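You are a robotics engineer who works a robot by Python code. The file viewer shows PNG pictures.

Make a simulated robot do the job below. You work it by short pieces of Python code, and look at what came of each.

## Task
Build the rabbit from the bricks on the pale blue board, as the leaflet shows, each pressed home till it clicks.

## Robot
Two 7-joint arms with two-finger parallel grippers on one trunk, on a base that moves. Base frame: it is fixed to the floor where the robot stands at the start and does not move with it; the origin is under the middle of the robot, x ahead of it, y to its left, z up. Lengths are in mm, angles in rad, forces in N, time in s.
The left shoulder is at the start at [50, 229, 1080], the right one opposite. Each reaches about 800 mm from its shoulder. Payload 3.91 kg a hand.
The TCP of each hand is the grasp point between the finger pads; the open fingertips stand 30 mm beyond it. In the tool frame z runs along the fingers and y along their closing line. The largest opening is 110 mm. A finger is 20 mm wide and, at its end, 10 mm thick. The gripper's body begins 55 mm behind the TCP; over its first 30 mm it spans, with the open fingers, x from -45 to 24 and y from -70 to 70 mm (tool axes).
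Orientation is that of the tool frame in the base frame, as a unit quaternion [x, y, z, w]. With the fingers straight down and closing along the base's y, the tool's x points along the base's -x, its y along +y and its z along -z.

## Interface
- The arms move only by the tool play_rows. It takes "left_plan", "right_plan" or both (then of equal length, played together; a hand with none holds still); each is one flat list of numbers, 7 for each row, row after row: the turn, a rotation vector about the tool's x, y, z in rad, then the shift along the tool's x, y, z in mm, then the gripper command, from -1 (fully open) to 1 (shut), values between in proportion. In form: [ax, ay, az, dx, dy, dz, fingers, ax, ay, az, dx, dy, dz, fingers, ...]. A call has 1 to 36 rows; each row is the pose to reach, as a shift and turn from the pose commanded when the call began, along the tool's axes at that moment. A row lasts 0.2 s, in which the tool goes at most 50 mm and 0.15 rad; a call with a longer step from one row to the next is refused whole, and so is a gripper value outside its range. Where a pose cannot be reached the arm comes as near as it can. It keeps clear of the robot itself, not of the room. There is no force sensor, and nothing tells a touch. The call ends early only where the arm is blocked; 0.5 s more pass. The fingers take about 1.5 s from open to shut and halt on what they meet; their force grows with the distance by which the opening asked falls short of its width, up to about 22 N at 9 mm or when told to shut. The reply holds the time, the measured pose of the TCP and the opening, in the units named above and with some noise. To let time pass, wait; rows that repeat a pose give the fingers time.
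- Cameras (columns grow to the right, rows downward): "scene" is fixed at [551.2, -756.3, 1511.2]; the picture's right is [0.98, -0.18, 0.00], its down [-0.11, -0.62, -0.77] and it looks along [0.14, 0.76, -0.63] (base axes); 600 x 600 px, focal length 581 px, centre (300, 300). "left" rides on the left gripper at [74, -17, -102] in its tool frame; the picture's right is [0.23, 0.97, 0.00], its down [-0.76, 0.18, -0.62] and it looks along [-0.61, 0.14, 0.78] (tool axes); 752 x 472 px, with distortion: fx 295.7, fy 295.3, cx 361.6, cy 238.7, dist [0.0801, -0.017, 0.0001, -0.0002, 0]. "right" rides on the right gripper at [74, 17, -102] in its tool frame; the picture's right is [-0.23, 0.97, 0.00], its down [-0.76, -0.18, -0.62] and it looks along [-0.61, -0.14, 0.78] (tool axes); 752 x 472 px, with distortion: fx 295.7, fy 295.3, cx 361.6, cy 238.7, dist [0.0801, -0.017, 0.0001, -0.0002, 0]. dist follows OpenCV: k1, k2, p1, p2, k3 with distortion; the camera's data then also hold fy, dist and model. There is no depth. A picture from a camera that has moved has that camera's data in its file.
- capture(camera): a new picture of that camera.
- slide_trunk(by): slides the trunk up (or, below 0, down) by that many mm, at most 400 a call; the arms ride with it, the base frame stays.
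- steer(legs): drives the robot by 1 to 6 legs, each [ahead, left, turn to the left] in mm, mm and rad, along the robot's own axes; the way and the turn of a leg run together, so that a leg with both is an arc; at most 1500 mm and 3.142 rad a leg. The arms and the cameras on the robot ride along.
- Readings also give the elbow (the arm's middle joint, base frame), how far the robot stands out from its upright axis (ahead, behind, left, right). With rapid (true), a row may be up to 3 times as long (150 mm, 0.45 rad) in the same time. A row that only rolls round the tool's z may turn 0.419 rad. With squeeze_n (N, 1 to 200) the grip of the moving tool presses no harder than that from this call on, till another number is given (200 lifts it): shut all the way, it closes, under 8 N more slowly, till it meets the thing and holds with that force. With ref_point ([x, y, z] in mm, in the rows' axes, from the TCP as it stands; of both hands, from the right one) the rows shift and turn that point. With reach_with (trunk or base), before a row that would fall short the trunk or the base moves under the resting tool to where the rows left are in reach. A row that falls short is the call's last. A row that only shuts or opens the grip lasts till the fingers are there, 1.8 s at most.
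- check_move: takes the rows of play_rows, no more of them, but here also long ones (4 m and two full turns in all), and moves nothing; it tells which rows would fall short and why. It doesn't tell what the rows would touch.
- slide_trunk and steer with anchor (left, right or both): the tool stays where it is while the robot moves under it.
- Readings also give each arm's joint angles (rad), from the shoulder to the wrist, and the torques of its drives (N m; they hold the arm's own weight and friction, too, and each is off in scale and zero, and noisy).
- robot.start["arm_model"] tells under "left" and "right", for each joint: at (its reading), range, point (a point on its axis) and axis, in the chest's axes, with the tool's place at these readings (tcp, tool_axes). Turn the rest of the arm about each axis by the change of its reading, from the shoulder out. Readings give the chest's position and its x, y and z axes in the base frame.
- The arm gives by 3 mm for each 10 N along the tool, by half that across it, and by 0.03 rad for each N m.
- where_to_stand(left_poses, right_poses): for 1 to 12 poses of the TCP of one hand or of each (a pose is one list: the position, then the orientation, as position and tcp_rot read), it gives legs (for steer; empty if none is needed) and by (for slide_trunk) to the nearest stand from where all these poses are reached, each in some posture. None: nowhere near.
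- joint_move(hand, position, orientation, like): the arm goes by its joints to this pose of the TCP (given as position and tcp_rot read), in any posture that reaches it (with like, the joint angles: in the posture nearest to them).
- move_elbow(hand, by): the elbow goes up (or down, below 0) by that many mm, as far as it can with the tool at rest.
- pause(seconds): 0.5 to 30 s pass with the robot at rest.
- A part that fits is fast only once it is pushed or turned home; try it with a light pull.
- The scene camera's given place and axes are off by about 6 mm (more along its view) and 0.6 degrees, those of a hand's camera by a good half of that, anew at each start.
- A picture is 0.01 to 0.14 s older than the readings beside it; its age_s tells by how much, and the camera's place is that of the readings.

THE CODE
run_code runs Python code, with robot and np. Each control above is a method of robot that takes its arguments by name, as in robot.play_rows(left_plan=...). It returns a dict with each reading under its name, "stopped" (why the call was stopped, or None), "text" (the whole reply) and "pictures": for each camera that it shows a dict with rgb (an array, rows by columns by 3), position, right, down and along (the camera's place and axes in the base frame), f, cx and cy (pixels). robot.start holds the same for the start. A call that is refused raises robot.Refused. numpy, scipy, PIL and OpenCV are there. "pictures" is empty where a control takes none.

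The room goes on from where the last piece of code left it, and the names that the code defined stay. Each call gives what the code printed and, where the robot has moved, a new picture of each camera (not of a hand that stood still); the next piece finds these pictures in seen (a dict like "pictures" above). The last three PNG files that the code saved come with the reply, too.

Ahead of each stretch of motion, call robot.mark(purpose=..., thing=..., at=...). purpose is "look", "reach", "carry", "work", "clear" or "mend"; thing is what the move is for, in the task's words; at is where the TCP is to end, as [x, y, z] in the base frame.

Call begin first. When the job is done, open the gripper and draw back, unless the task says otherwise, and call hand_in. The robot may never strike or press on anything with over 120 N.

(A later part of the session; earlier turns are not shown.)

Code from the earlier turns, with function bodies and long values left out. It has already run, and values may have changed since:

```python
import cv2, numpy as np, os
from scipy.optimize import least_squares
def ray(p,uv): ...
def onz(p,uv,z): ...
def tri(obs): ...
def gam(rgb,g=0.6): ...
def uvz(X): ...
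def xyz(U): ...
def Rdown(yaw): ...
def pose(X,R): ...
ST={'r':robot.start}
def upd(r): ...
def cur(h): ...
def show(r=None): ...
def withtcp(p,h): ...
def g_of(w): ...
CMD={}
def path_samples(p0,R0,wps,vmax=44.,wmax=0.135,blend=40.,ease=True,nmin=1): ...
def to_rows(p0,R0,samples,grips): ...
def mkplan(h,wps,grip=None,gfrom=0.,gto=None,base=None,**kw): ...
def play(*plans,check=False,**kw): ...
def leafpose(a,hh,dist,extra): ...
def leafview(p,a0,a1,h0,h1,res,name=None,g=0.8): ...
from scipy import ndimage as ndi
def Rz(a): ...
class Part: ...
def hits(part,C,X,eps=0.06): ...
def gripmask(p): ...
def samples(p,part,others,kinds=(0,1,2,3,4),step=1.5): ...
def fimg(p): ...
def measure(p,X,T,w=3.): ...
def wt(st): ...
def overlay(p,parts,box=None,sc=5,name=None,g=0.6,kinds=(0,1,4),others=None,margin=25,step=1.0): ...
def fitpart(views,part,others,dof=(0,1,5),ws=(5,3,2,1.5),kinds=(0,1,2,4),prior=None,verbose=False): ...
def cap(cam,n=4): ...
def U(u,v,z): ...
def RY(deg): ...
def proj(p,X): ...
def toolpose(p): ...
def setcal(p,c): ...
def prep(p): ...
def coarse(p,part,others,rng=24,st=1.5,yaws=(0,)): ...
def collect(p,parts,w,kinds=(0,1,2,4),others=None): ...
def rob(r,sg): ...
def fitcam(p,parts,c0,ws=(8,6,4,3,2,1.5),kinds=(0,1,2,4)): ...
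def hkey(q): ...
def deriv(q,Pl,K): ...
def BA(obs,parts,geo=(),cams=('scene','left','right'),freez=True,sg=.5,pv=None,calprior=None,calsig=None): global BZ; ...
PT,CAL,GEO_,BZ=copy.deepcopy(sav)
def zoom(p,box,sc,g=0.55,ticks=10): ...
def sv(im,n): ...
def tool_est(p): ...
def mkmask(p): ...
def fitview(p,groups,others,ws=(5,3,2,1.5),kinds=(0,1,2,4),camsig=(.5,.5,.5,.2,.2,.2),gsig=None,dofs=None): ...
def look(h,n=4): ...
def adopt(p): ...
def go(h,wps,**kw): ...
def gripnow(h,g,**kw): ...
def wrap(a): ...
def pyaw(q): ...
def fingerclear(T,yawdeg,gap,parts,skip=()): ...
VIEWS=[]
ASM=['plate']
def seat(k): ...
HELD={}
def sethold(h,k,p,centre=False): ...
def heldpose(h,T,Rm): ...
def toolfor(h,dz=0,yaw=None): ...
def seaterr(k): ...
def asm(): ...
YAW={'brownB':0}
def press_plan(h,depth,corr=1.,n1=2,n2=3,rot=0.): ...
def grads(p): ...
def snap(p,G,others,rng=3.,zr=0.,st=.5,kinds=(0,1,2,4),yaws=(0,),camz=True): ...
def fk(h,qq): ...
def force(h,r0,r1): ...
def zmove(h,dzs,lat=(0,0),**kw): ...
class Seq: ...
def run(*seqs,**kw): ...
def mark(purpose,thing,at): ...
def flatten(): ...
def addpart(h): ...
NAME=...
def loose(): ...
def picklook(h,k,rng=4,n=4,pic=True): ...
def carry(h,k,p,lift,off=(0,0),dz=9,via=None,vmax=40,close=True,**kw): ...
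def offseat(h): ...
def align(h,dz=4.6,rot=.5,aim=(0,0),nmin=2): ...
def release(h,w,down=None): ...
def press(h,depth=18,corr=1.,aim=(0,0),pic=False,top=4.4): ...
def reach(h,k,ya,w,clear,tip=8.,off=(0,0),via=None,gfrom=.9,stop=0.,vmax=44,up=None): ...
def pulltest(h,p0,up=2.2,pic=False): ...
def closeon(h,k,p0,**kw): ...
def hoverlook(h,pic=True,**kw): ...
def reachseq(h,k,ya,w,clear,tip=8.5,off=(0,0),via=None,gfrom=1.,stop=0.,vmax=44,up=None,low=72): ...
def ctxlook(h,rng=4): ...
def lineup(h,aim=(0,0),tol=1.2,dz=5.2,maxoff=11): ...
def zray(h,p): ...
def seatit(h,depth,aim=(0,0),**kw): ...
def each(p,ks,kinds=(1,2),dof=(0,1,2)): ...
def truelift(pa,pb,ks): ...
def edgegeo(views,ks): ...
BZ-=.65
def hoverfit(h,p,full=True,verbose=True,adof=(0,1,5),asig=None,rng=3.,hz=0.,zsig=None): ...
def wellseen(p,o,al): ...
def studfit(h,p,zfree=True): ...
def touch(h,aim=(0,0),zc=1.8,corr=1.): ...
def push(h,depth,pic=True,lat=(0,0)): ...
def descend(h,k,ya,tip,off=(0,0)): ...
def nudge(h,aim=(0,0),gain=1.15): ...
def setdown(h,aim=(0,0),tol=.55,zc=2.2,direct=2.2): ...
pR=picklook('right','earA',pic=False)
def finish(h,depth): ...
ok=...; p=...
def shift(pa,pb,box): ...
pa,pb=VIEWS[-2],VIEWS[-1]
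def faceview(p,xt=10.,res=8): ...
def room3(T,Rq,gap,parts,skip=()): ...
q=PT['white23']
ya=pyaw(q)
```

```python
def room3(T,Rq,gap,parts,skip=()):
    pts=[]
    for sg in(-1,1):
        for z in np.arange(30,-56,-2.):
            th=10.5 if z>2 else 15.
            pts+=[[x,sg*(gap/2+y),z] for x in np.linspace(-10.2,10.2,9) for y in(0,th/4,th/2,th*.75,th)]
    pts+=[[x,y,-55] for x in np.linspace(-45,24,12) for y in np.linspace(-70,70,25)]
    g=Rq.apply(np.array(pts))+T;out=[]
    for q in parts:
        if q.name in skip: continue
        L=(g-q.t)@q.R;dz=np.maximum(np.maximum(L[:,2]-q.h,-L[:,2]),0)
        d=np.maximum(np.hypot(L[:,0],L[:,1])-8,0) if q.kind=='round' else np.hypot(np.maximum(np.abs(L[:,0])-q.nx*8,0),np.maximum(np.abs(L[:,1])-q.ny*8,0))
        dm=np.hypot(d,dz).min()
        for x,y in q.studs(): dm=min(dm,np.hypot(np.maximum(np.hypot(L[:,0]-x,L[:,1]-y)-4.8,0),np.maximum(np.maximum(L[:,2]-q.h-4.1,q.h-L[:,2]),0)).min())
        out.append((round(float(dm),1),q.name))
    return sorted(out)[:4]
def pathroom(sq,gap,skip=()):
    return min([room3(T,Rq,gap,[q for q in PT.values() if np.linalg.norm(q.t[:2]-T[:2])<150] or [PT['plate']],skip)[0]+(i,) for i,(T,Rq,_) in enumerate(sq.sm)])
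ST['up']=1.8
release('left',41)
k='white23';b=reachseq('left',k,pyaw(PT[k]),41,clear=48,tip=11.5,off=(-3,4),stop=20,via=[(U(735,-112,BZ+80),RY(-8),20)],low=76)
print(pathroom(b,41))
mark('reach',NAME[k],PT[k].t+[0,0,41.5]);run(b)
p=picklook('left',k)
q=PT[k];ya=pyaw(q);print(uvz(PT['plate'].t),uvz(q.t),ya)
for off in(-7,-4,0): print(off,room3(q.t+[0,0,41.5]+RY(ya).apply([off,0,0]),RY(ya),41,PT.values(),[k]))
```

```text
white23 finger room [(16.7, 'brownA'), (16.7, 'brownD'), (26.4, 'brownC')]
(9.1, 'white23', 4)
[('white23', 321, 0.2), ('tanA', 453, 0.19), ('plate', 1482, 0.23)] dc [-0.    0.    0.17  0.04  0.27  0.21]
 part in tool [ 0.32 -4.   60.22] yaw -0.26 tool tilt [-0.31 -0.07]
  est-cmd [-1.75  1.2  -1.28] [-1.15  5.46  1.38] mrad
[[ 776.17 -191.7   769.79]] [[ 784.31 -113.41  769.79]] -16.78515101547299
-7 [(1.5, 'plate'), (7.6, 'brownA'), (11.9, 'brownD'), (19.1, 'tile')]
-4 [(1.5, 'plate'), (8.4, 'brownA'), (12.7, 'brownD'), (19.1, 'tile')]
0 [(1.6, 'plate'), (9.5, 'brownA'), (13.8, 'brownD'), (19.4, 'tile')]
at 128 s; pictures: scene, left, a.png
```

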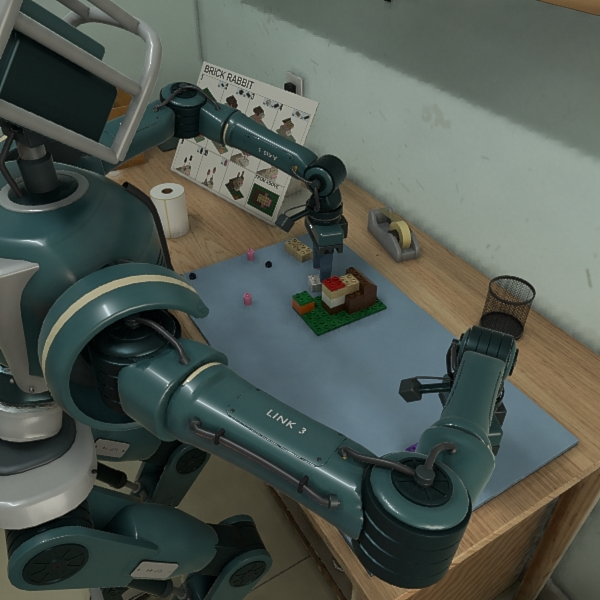

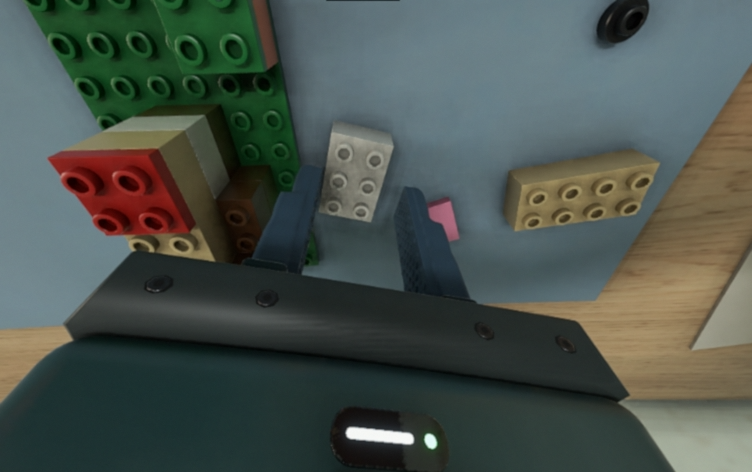

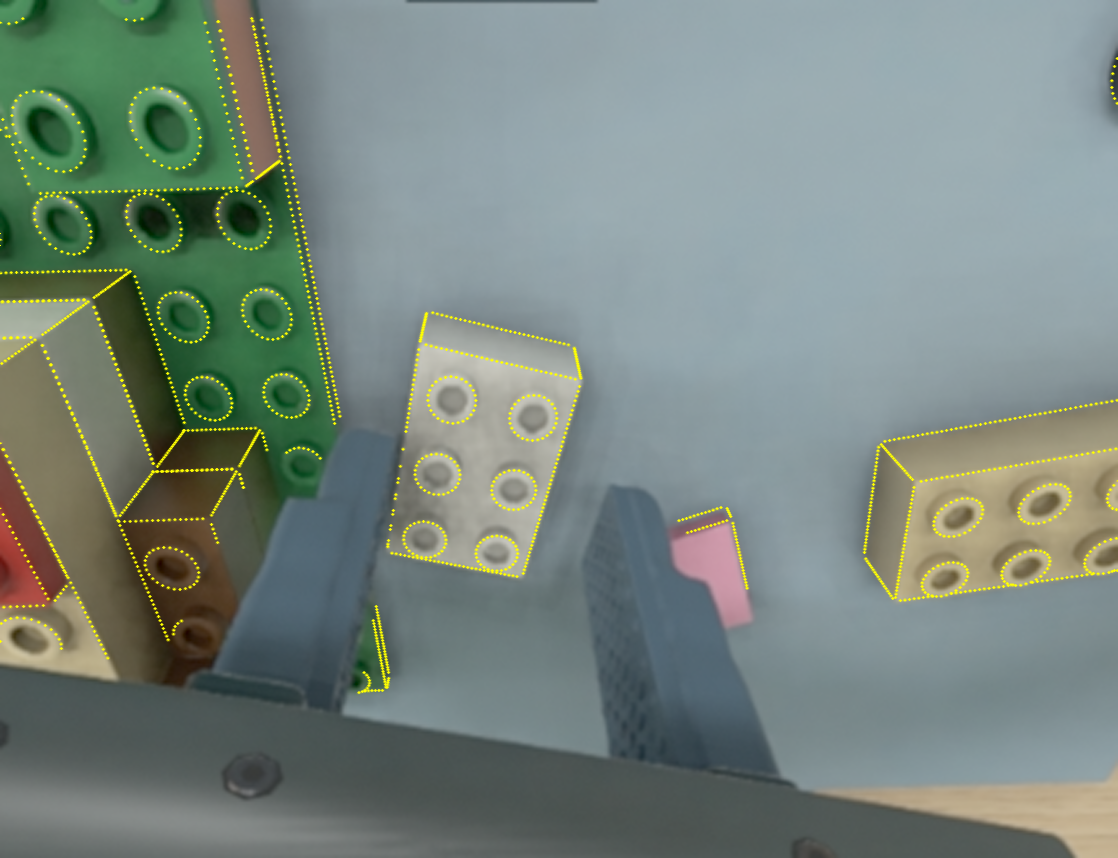

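```python
def descend(h,k,ya,tip,off=(0,0),above=7):
    q=PT[k];T=q.t+[0,0,30+tip]+RY(ya).apply([off[0],off[1],0]);sq=Seq(h);T0=sq.end()[0]
    sq.path([(T+[0,0,min(above,(T0[2]-T[2])*.75)],RY(ya),3),(T,RY(ya))],vmax=9);mark('reach',NAME[k],T);play(sq.plan())
    return picklook(h,k,rng=2.1)
p=descend('left','white23',ya,11.6,off=(-6,.8),above=13)
T,Rq=CMD['left'];print(room3(T,Rq,41,PT.values()))
```

```text
[('white23', 375, 0.22), ('tanA', 442, 0.22), ('plate', 1304, 0.26)] dc [ 0.   -0.    0.19 -0.11  0.25  0.2 ]
 part in tool [ 6.47 -0.18 42.39] yaw -0.13 tool tilt [0.13 0.3 ]
  est-cmd [ 0.82 -0.96  0.8 ] [ 5.32 -2.34 -2.45] mrad
[(2.2, 'plate'), (4.4, 'white23'), (7.6, 'brownA'), (12.1, 'brownD')]
at 130 s; pictures: scene, left, a.png
```

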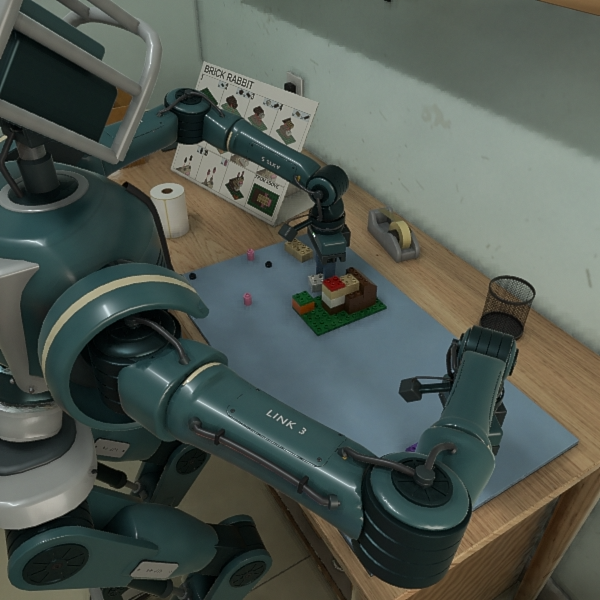

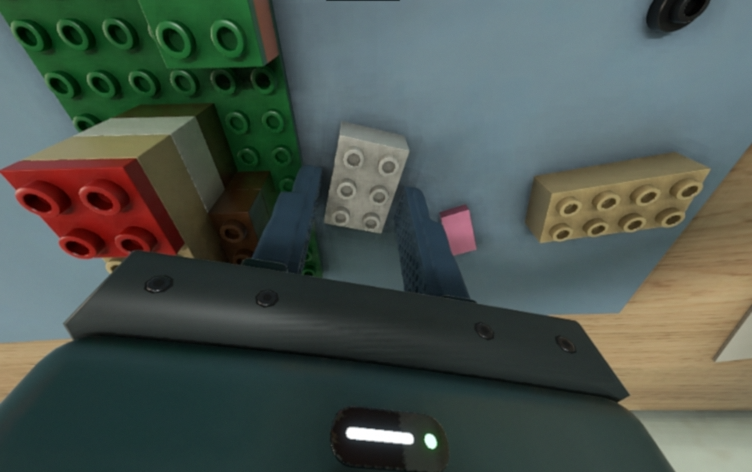

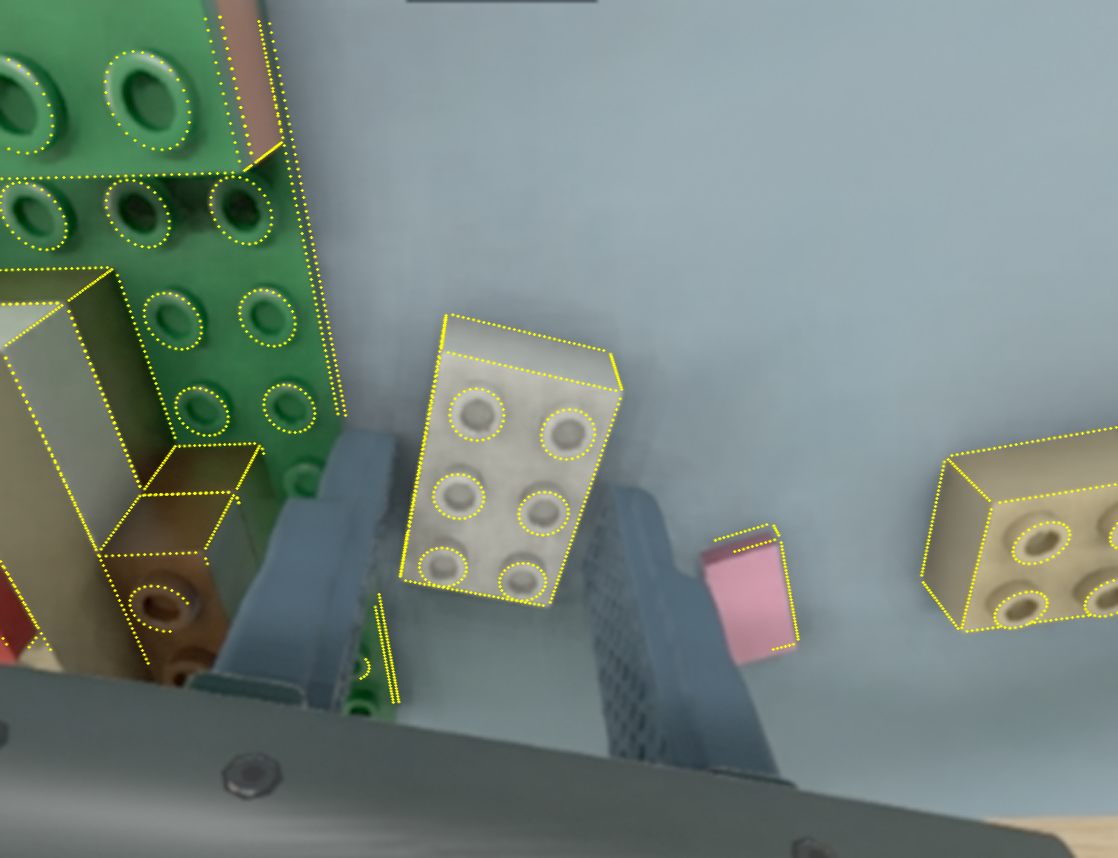

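```python
def heldroom(h,sq,last=2):
    k,Rl,tl=HELD[h];q=PT[k];a,b=q.nx*8,q.ny*8
    pts=np.array([[x,y,z] for x in np.linspace(-a,a,9) for y in np.linspace(-b,b,7) for z in(0,q.h/2,q.h)]);best=(99,)
    sm=[(sq.p0,sq.R0)]+[m[:2] for m in sq.sm]
    for i in range(1,len(sm)):
      for f in(.33,.66,1.):
        T=sm[i-1][0]*(1-f)+sm[i][0]*f;Rq=sm[i][1];g=Rq.apply(pts@Rl.T+tl)+T
        for o in PT.values():
            if o is q or np.linalg.norm(o.t[:2]-T[:2])>160: continue
            L=(g-o.t)@o.R;d=np.hypot(np.hypot(np.maximum(np.abs(L[:,0])-o.nx*8,0),np.maximum(np.abs(L[:,1])-o.ny*8,0)),np.maximum(np.maximum(L[:,2]-o.h-4.1,-L[:,2]),0)).min()
            best=min(best,(round(float(d),1),o.name,i))
    return best
def carry2(h,k,lift,off=(0,0),dz=10,via=None,vmax=40,rise=None,minroom=4.):
    T1,R1=toolfor(h,dz);T1=T1+PT['plate'].R@[off[0],off[1],0];sq=Seq(h);T0,R0=sq.end();zt=BZ+lift+HELD[h][2][2]
    w=[(np.r_[T0[:2],zt if rise is None else T0[2]+rise],R0,34)]+(via or [])+[(np.r_[T1[:2],max(zt,T1[2]+10)],R1,14),(T1,R1)]
    sq.path(w,vmax=vmax);hr=heldroom(h,sq);pr=pathroom(sq,ST['r'][h+'_finger_gap'],[k]);print('room: part',hr,'fingers',pr,'rows',len(sq.sm))
    assert hr[0]>=minroom and pr[0]>=minroom
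    mark('carry',NAME[k],T1);run(sq);return hoverlook(h)
YAW['white23']=0
p=closeon('left','white23',p)
p=carry2('left','white23',88)
ok=setdown('left');print(ok)
if ok: p,ok=finish('left',11)
```

```text
est-cmd [-0.24 -0.4  -0.58] [-6.76 -1.83 -1.15] mrad
gap 30.6 held [ 6.53 -0.09 41.79] [('white23', 297, 0.2), ('tanA', 444, 0.21), ('plate', 1310, 0.25)] dc [0.   0.   0.86 0.17 0.05 0.04]
room: part (6.1, 'red', 6) fingers (17.2, 'brownA', 0) rows 6
 fit: asm 1814 0.24 part 299 0.25 dc [ 0.    0.    0.06 -0.06  0.16  0.13] plate [ 776.96 -194.44  769.79] -0.91
 held in tool [ 6.58 -0.15 41.79] tilt [-0.23 -0.1 ] | OFF SEAT [ 0.28 -0.18 11.15] yaw 0.34 tilt [ 0.14 -0.05]
  est-cmd [ 0.84 -2.26  1.14] [0.03 2.54 6.22] mrad
TOUCH off [-0.11 -1.16  4.52] yaw -0.07 force [-0.73  0.88  9.15]
NUDGE off [-0.17 -1.03  4.43] yaw -0.14 force [ 0.63 -2.28  7.44]
NUDGE off [-0.16  0.03  3.06] yaw 0.1 force [-0.05 -3.05  4.3 ]
True
force [-1.55  0.02 22.06] gap 30.8
PRESSED off [ 0.13 -0.14  0.22] (edges [-0.21 -0.23  0.79] ) on ray [ 0.04 -0.16  0.39] held [ 6.51 -0.13 40.82] defl -10.3
PULL: hand up 1.5 seat up 1.8 part off seat [0.09 0.   0.64] was [ 0.13 -0.14  0.22] force [ 0.2  -0.14 -1.56] [(1719, 0.22), (297, 0.15)]
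after pull, on ray [ 0.   -0.02  0.79]
at 136 s; pictures: scene, left, a.png
```

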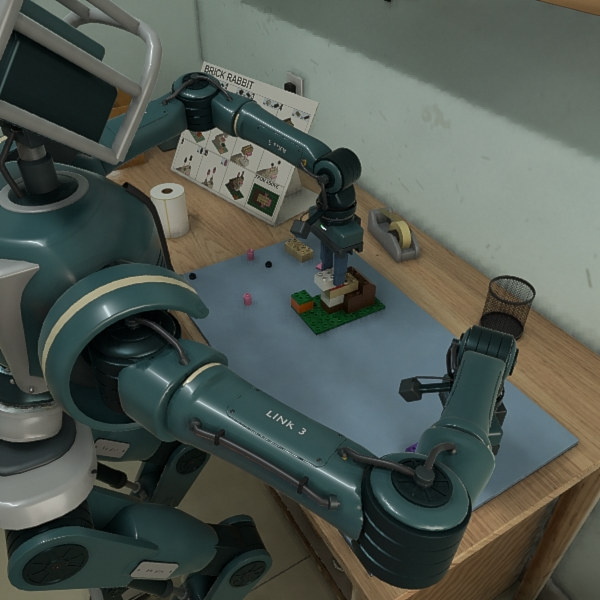

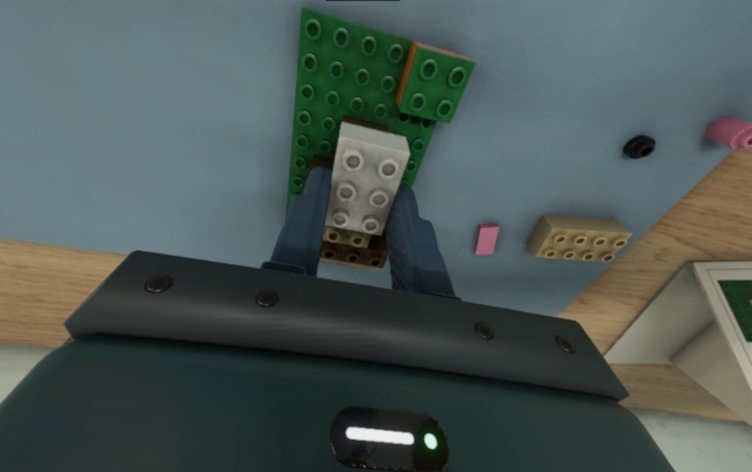

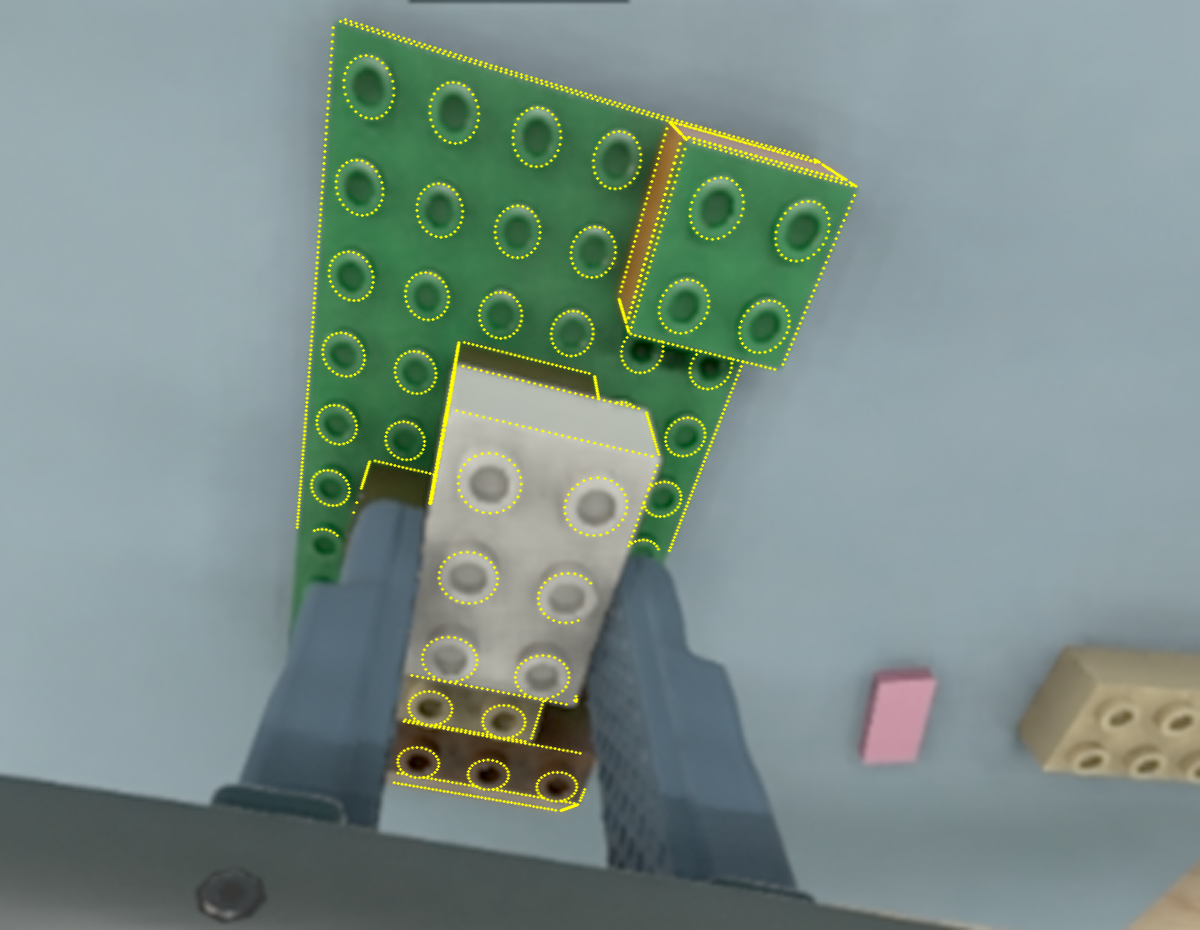

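```python
pa,pb=VIEWS[-2],VIEWS[-1]
for nm,box in(('white',(338,148,400,228)),('tan studs',(325,230,370,247)),('slope',(325,247,385,268)),('plate',(300,20,390,110)),('green22',(408,55,470,118)),('tile',(470,218,505,260)),('tanA',(535,210,635,265))): print(nm,shift(pa,pb,box))
print('lift',truelift(pa,pb,['tanA','tile','blackB']))
each(p,['plate','green22','white23']);each(p,['plate','green22','white23'],kinds=(2,));each(p,['slope','tanB'],dof=(0,1))
print(seaterr('white23'),np.degrees(PT['plate'].R[:2,2]))
S3=cap('scene',4);prep(S3);overlay(S3,asm()+[PT['white23']],(280,240,400,345),9,'a.png',kinds=(0,));
```

```text
white [0.02 0.31]
tan studs [-0.1   0.44]
slope [-0.12  0.48]
plate [-0.05  0.39]
green22 [-0.04  0.29]
tile [-2.42  0.44]
tanA [-3.32 -0.03]
lift -0.13691070517802473
   plate 618 0.2 [-0.07 -0.04 -0.11] on ray [ 0.01 -0.03 -0.29]
   green22 120 0.15 [-0.01  0.14 -0.28] on ray [-0.07  0.04  0.09]
   white23 174 0.15 [0.47 0.2  0.1 ] on ray [-0.02  0.09  0.98]
   plate 253 0.19 [-0.08 -0.03 -0.06] on ray [ 0.   -0.01 -0.23]
   green22 48 0.14 [-0.11 -0.02  0.5 ] on ray [-0.07  0.04  0.25]
   white23 72 0.1 [ 0.77  0.31 -0.34] on ray [-0.03  0.12  1.1 ]
   slope 88 0.35 [ 0.02  0.21 -0.  ] on ray [-0.02  0.2   0.04]
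   tanB 58 0.26 [ 0.24  0.2  -0.  ] on ray [-0.03  0.15  0.43]
(array([0.09, 0.  , 0.64]), np.float64(0.11081739268549029), array([0.18, 0.26])) [ 0.25 -0.47]
at 136 s; pictures: a.png
```

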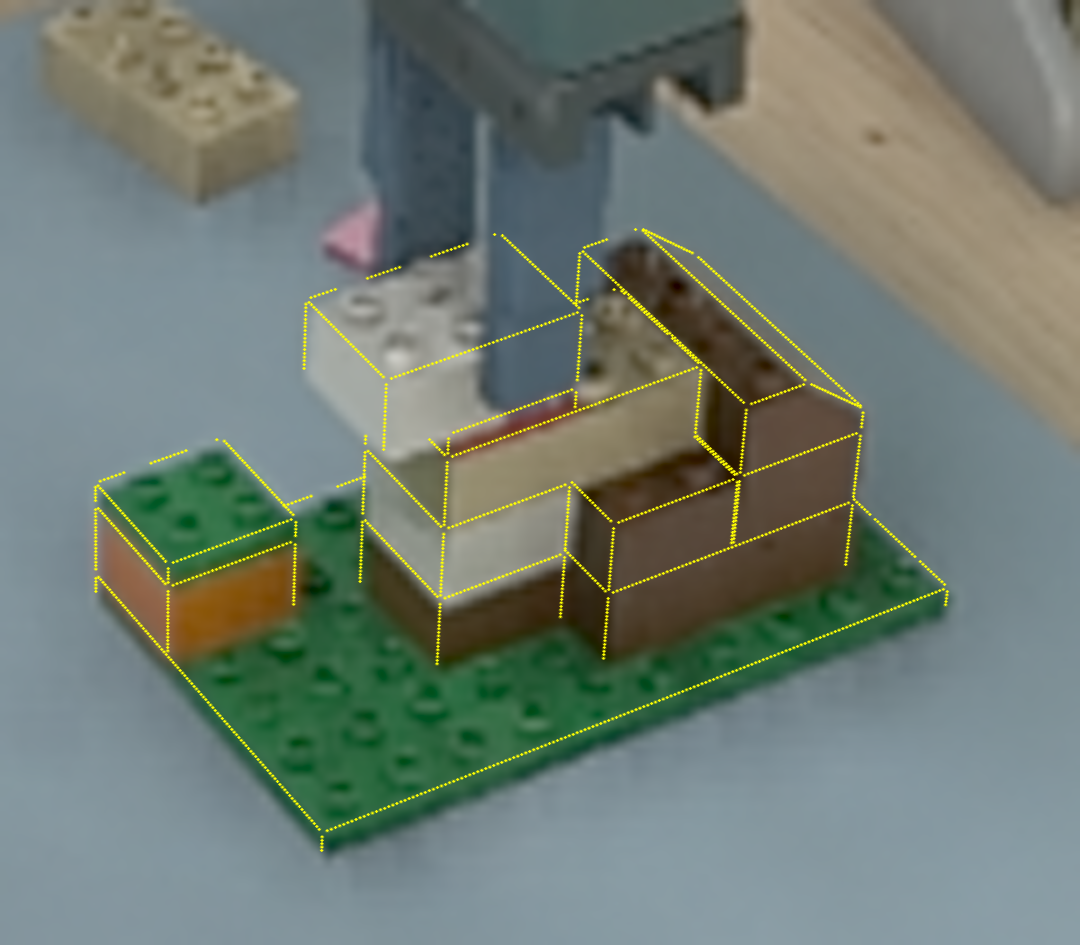

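```python
sq=Seq('left').z([1.5,1.5]);mark('work',NAME['white23'],sq.end()[0]);r=play(sq.plan());print(force('left',ST['free'],r)[0])
pc=look('left')
for nm,box in(('white',(338,148,400,228)),('tan studs',(325,230,370,247)),('slope',(325,247,385,268)),('plate',(300,20,390,110)),('green22',(408,55,470,118)),('tile',(470,218,505,260)),('tanA',(535,210,635,265)),('black',(620,130,660,165))): print(nm,shift(pa,pc,box))
print('lift',truelift(pa,pc,['tanA','tile','blackB']),toolpose(pc)[0]-toolpose(pa)[0])
```

```text
[ 0.05 -1.23 -2.16]
white [0.02 0.32]
tan studs [-0.11  0.42]
slope [-0.11  0.47]
plate [-0.05  0.37]
green22 [-0.03  0.28]
tile [-2.35 -0.46]
tanA [-3.59 -0.96]
black [-5.86 -0.36]
lift 0.9595514351051406 [-0.28  0.17  2.44]
at 137 s; pictures: scene
```

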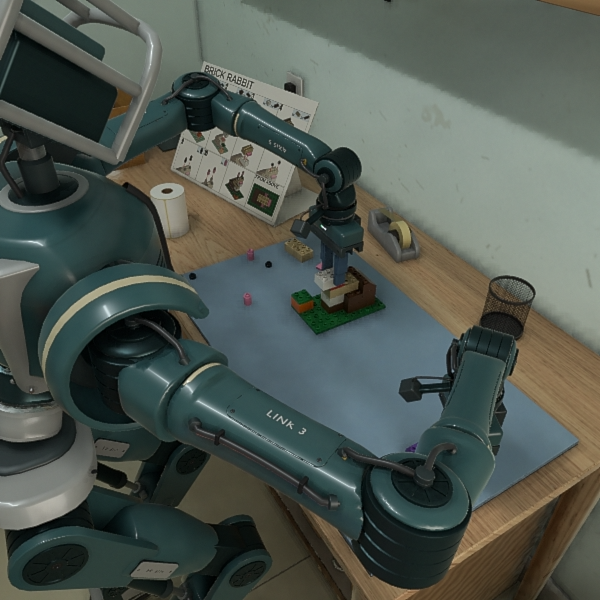

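```python
ST['up']=3.2
release('left',44)
k='tile';q=PT[k];al=list(PT.values())
v0=dict(VIEWS[-1]);snap(v0,[q],al,4,0,yaws=(-2,0,2));print(fitview(v0,[[q]],al,ws=(2.5,2,1.5),camsig=None),uvz(q.t),pyaw(q))
ya=pyaw(q)+90
b=reachseq('left',k,ya,48,clear=104,tip=1.2,stop=12,via=[(U(795,-105,BZ+128),RY(48),30)],low=66)
print(pathroom(b,46,['white23']),len(b.sm))
mark('reach',NAME[k],q.t+[0,0,31.2]);run(b);show()
p=picklook('left',k)
```

```text
[{'g': 'tile', 'n': 60, 'med': 0.18, 'd': array([-0.09,  0.26,  0.  ,  0.  ,  0.  ,  0.58])}] [[826.64 -57.8  769.79]] 17.383887049638076
tile finger room [(29.9, 'tanA'), (63.1, 'plate'), (79.1, 'brownA')]
(9.9, 'tile', 15) 16
left [792.5, 240.1, 811.8] uv [826.22 -55.29 811.8 ] [0.898, -0.44, -0.001, -0.002] gap 47.7 q [1.67, 0.478, -1.981, 1.351, -1.4, 1.241, -0.445] elbow [529.4, 349.2, 1093.1]
right [878.1, -286.3, 810.5] uv [ 720.38 -578.    810.5 ] [0.037, 0.999, -0.001, -0.001] gap 35.9 q [1.517, 1.196, -1.744, 1.782, -1.634, 1.358, -2.115] elbow [690.0, -514.3, 1066.8]
t 141.7 stopped None base [341.4, -97.9, 0.355] [342.9, -99.2, 1075.4] [602.0, 295.0, 429.0, 574.0]
[('tile', 105, 0.17), ('plate', 707, 0.23)] dc [ 0.    0.    0.47 -0.16 -0.09 -0.07]
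 part in tool [ 1.64  1.29 41.03] yaw -0.14 tool tilt [-0.    0.13]
  est-cmd [-0.94  2.01 -2.16] [ 2.2   0.08 -6.72] mrad
at 142 s; pictures: scene, left, a.png
```

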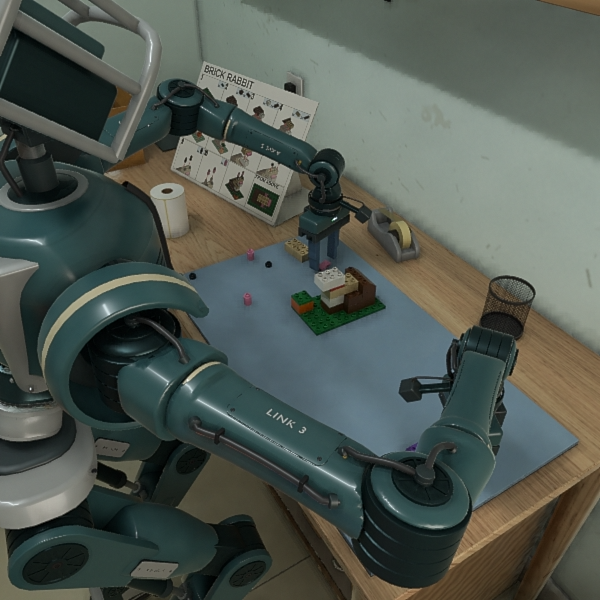

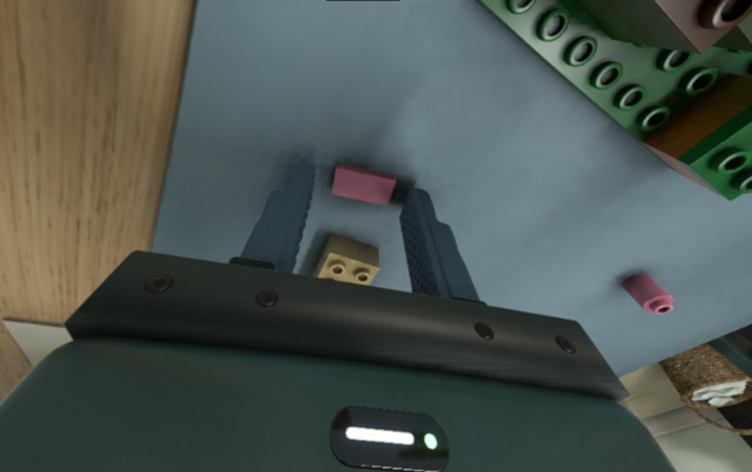

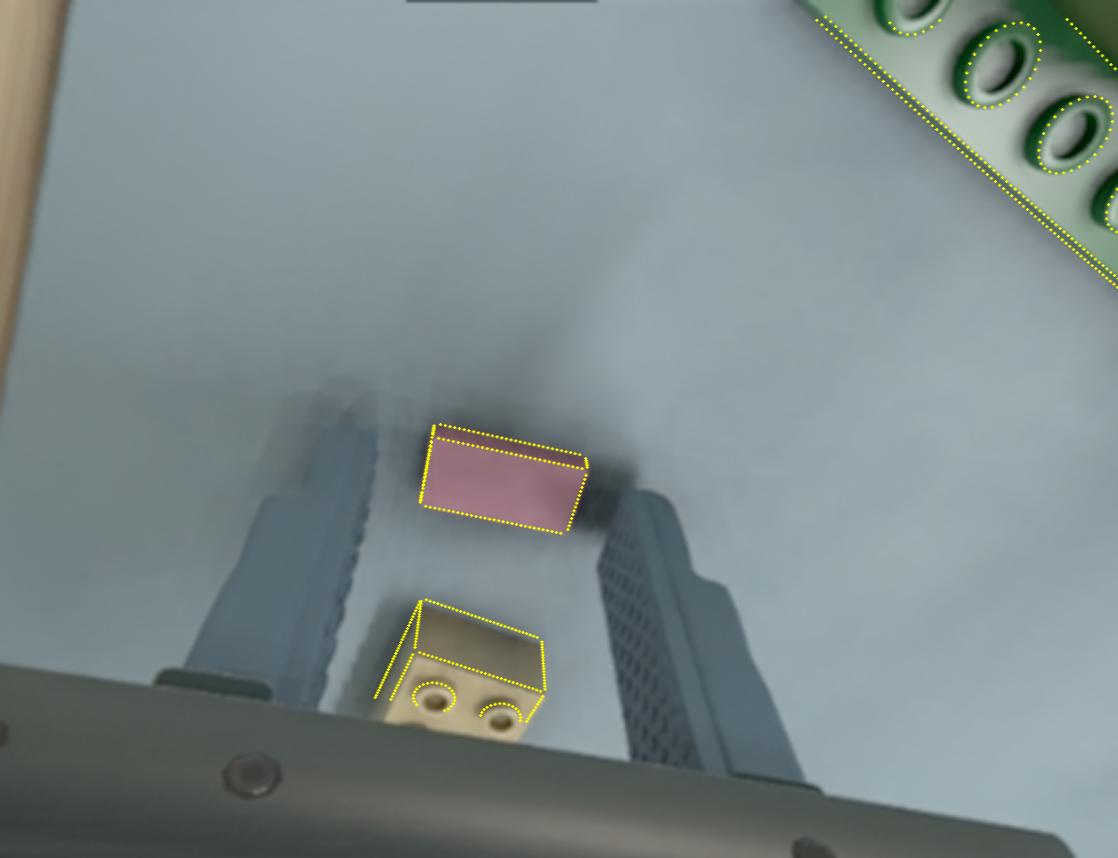

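```python
p=descend('left','tile',pyaw(PT['tile'])+90,1.2)
t_=(PT['tile'].t-CMD['left'][0])@CMD['left'][1].as_matrix();assert 30.3<t_[2]<33 and abs(t_[0])<2,t_
YAW['tile']=0
p=closeon('left','tile',p);overlay(p,[PT['tile']],(310,140,420,230),8,'b.png')
p=carry2('left','tile',108,rise=80,via=[(U(790,-115,BZ+110+31),RY(55),25)])
```

```text
[('tile', 105, 0.16), ('plate', 677, 0.24)] dc [ 0.    0.    0.77 -0.22 -0.05 -0.04]
 part in tool [-0.32 -0.6  32.4 ] yaw 0.46 tool tilt [-0.    0.08]
  est-cmd [ 1.62 -0.75  1.2 ] [1.47 0.02 6.96] mrad
  est-cmd [ 0.04 -0.09 -0.17] [ 0.27 -0.59 -0.08] mrad
gap 31.2 held [-0.29  0.09 32.23] [('tile', 58, 0.16), ('plate', 674, 0.22)] dc [ 0.    0.    0.92 -0.25 -0.01 -0.01]
room: part (6.0, 'white23', 18) fingers (8.6, 'white23', 17) rows 18
 fit: asm 1795 0.25 part 60 0.22 dc [-0.01  0.    1.39  0.07  0.04  0.03] plate [ 776.02 -190.18  769.79] -1.15
 held in tool [-0.34  0.56 32.23] tilt [-0.06 -0.09] | OFF SEAT [-2.21  1.29 12.26] yaw -0.26 tilt [0.28 0.04]
  est-cmd [-2.28  0.3   2.26] [-2.38  4.38 -0.78] mrad
at 148 s; pictures: scene, left, b.png, a.png
```

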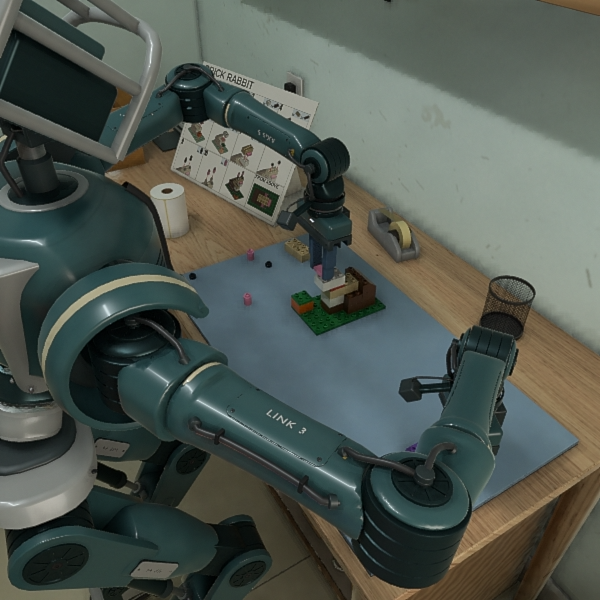

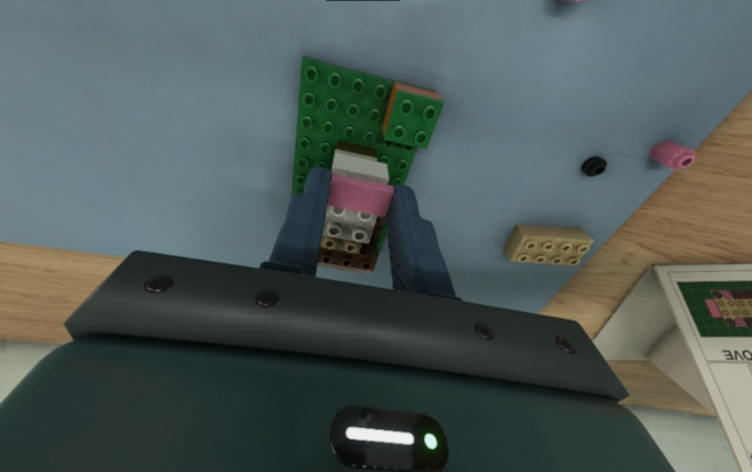

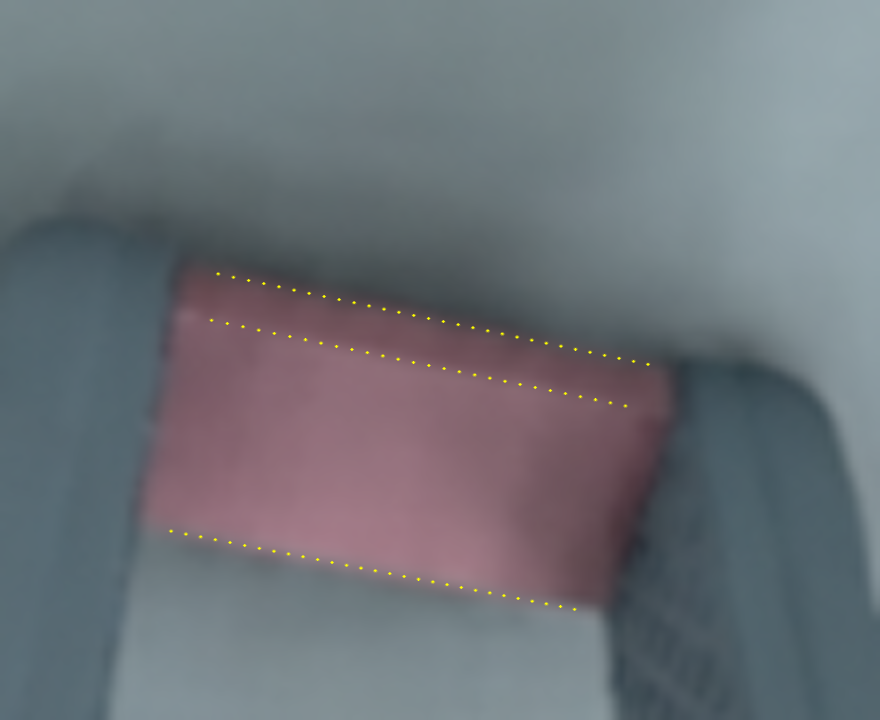

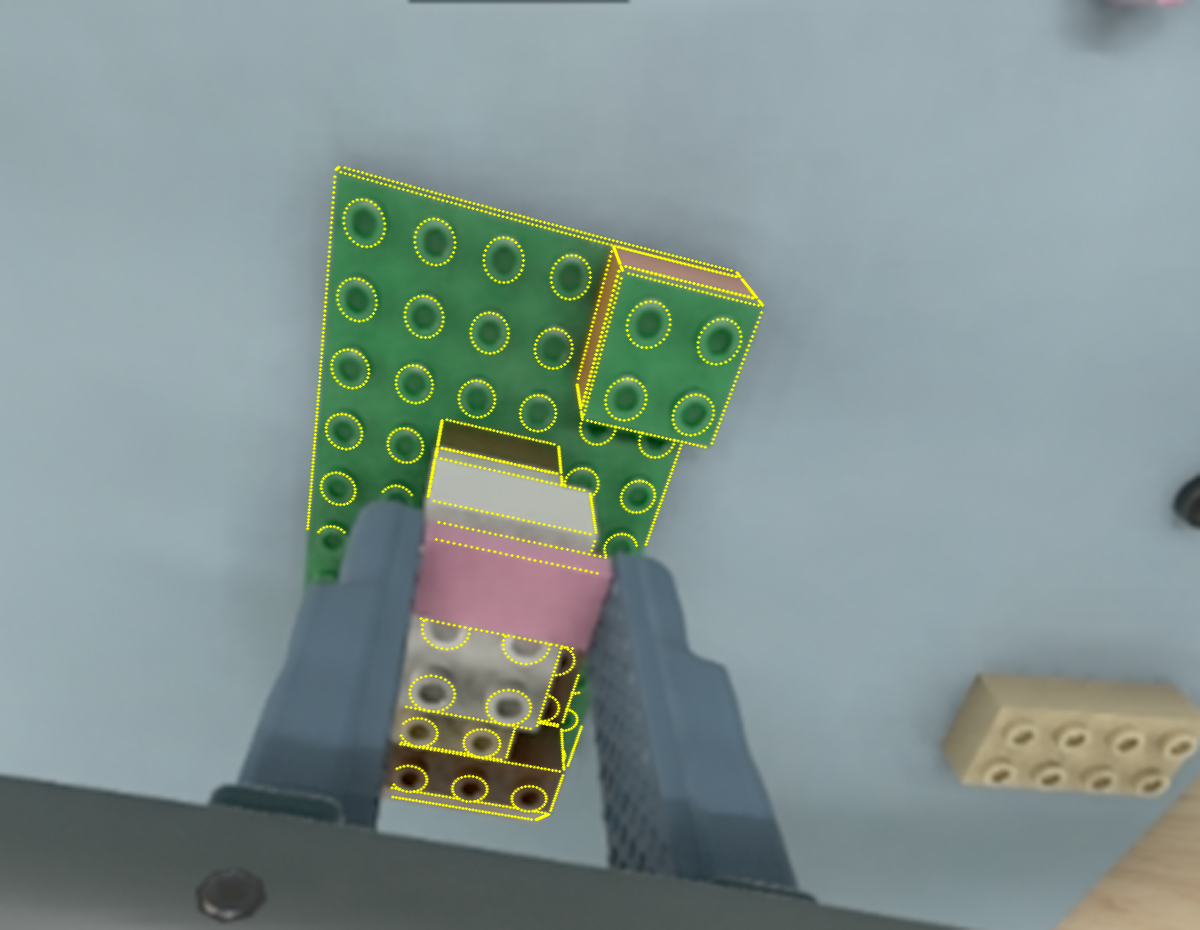

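```python
YMID={'left':-.12,'right':.08}
SUPPORT={'tile':['white23'],'tanA':['white23','tile'],'blackA':['tanA'],'blackB':['tanA'],'earA':['tanA'],'earB':['tanA'],'pinkA':['tanA','earA','earB'],'pinkB':['tanA','earA','earB']}
def hoverfit(h,p,full=True,verbose=True,adof=(0,1,5),asig=None,rng=3.,hz=0.,zsig=None):
    k=HELD[h][0];q=PT[k];q.R,q.t=heldpose(h,*tool_est(p));al=list(PT.values())
    s1=snap(p,asm(),al,rng,1.5)
    q.R,q.t=heldpose(h,*tool_est(p))
    a=fitview(p,[asm()],al,ws=(2.5,2,1.5),dofs=[adof],gsig=None if asig is None else [asig])
    q.R,q.t=heldpose(h,*tool_est(p));rnd=q.kind=='round';loc=None
    if k in SUPPORT:
        G=[PT[n].at(PT[n].R,PT[n].t) for n in SUPPORT[k] if n in ASM];t0=G[0].t.copy()
        o=fitview(p,[G],al,ws=(2,1.5),camsig=None,dofs=[(0,1)],gsig=[np.full(6,.7)]);loc=G[0].t-t0
        for m in asm(): m.t=m.t+loc*.8
        loc=(loc@PT['plate'].R)[:2],o[0]['n'],o[0]['med']
    if zsig is None: zsig=1. if hz else .15
    dof=((0,1,2,3,4) if rnd else (0,1,2,3,4,5)) if full else ((0,1) if rnd else (0,1,5))
    if q.kind=='tile': dof=(0,1,5)
    if q.kind!='tile': s2=snap(p,[q],al,1.5,hz,camz=False)
    b=fitview(p,[[q]],al,ws=(2.5,2,1.5,1.5),camsig=None,dofs=[dof],gsig=[np.array([5,5,zsig,.25,.25,5]) if q.kind!='tile' else np.array([.5,.5,1,1,1,2.])])
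    sethold(h,k,p)
    if q.kind=='tile':
        HELD[h][2][1]=YMID[h];q.R,q.t=heldpose(h,*tool_est(p))
    d,ya,tl=seaterr(k)
    if verbose:
        print(' fit: asm',a[0]['n'],a[0]['med'],'part',b[0]['n'],b[0]['med'],'dc',p['dc'],'plate',uvz(PT['plate'].t)[0],round(pyaw(PT['plate']),2),'local',loc)
        print(' held in tool',HELD[h][2],'tilt',np.degrees(HELD[h][1][:2,2]),'| OFF SEAT',d,'yaw',round(ya,2),'tilt',tl)
    elif loc: print(' local',loc,'held',HELD[h][2])
    return d,ya,tl
HELD['left'][2][1]=YMID['left']
hoverfit('left',p,full=False)
overlay(p,asm()+[PT['tile']],(300,130,430,280),7,'a.png');
```

```text
fit: asm 1800 0.25 part 57 0.26 dc [-0.01  0.    1.4   0.07  0.04  0.03] plate [ 776.16 -190.16  769.79] -1.15 local (array([0.18, 0.03]), 206, 0.3)
 held in tool [-0.37 -0.12 32.23] tilt [-0.06 -0.09] | OFF SEAT [-2.33  0.59 12.25] yaw -0.34 tilt [0.28 0.04]
at 148 s; pictures: a.png
```

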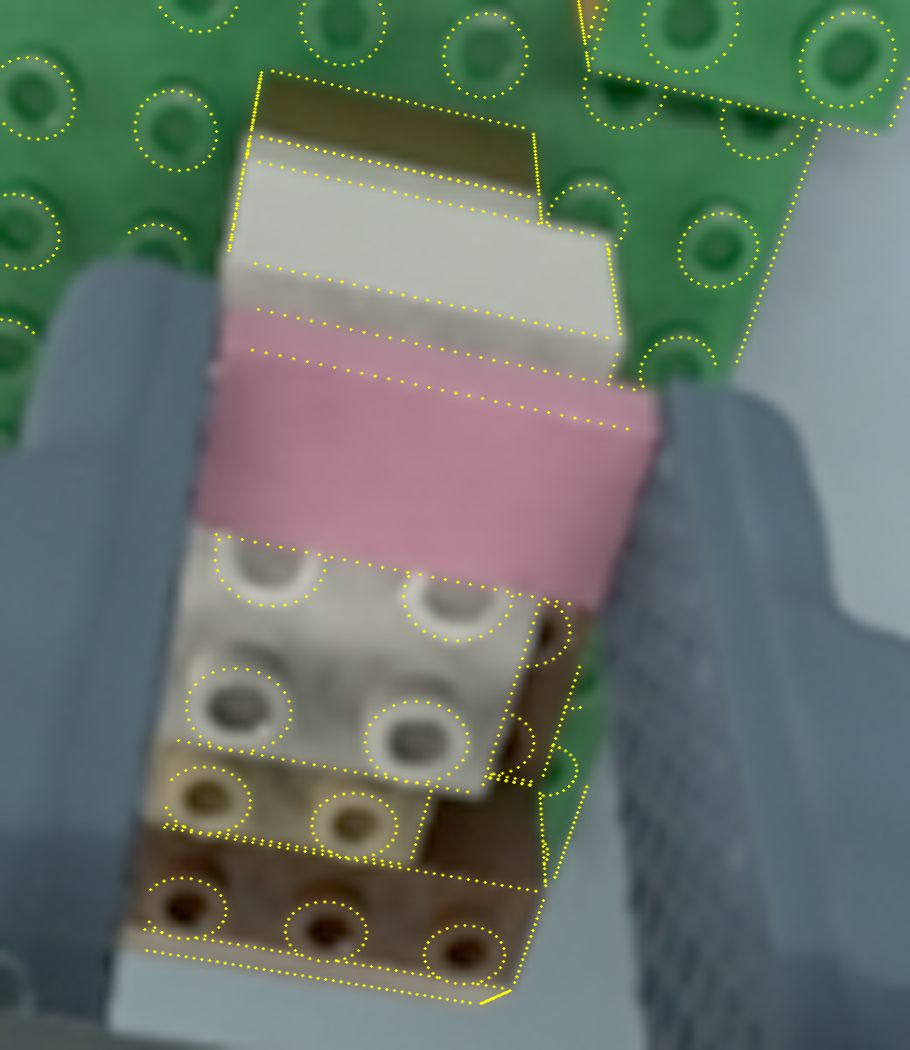

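```python
ok=setdown('left',zc=2.6);print(ok)
p=VIEWS[-1];overlay(p,asm()+[PT['tile']],(300,130,430,280),7,'a.png');
```

```text
fit: asm 1873 0.25 part 58 0.28 dc [-0.    0.   -0.69  0.15  0.1   0.08] plate [ 775.64 -190.74  769.79] -1.18 local (array([0.08, 0.01]), 212, 0.25)
 held in tool [-0.38 -0.12 32.23] tilt [-0.06 -0.09] | OFF SEAT [0.73 0.08 5.74] yaw -0.42 tilt [-0.43 -0.2 ]
  est-cmd [-0.11 -0.6  -0.28] [ 6.95 -8.08 -5.06] mrad
 local (array([0.1 , 0.06]), 224, 0.24) held [-0.38 -0.12 32.23]
TOUCH off [-0.08 -0.02  3.56] yaw -0.05 force [-0.77 -1.11  2.63]
True
at 150 s; pictures: scene, left, a.png
```

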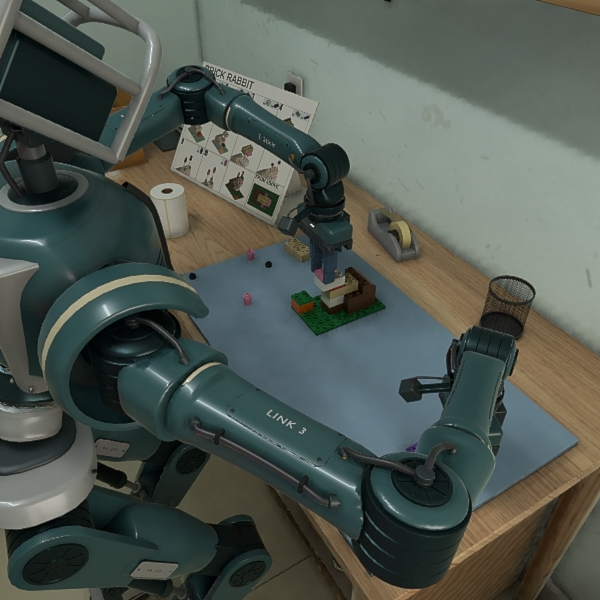

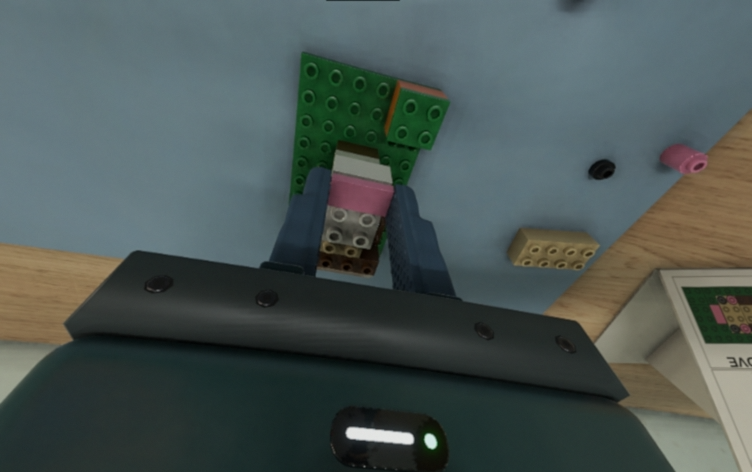

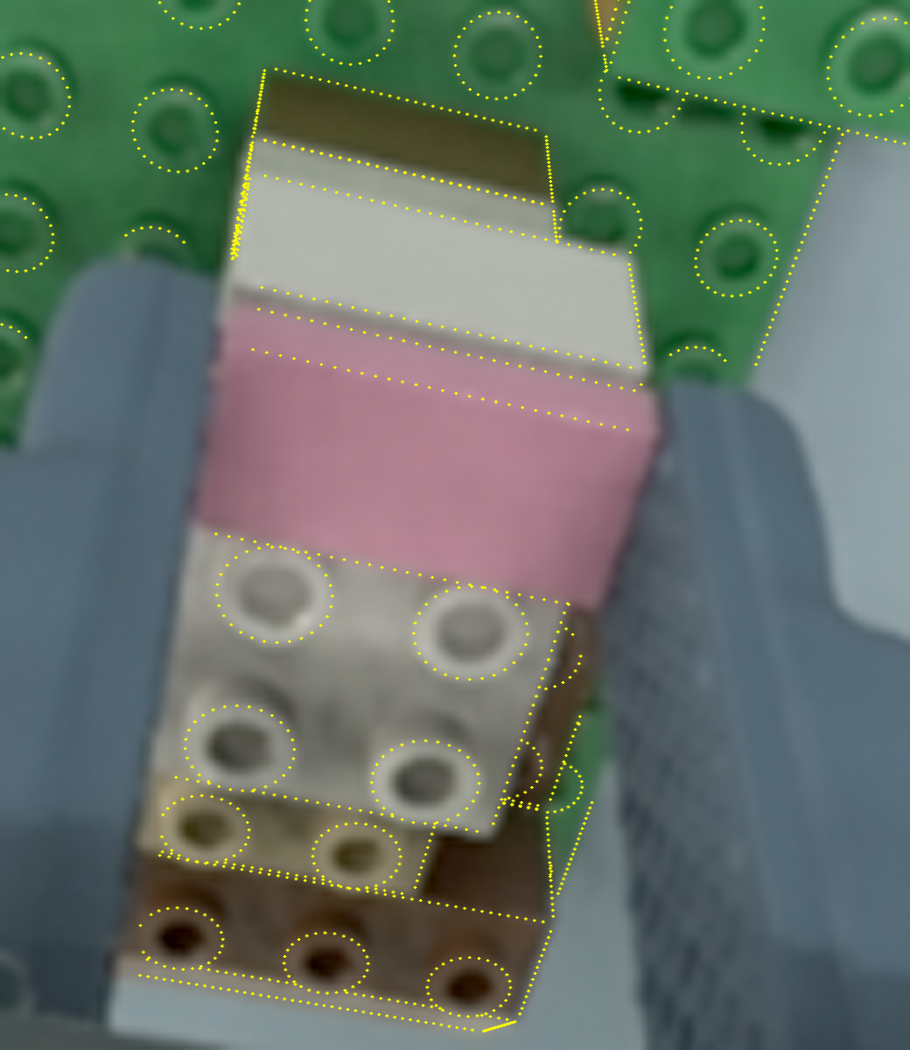

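```python
p,d=push('left',6,pic=False);overlay(p,asm()+[PT['tile']],(300,130,430,280),7,'a.png');sv(zoom(p,(315,135,410,250),9,g=.8),'b.png')
```

```text
force [-1.96  1.71 13.71] gap 31.2
 local (array([-0.02, -0.02]), 213, 0.23) held [-0.51 -0.12 32.23]
PRESSED off [ 0.14 -0.04  0.06] (edges [ 0.14 -0.04  0.06] ) on ray [ 0.02 -0.07  0.27] held [-0.51 -0.12 32.23] defl -6.1
at 150 s; pictures: scene, left, a.png, b.png
```

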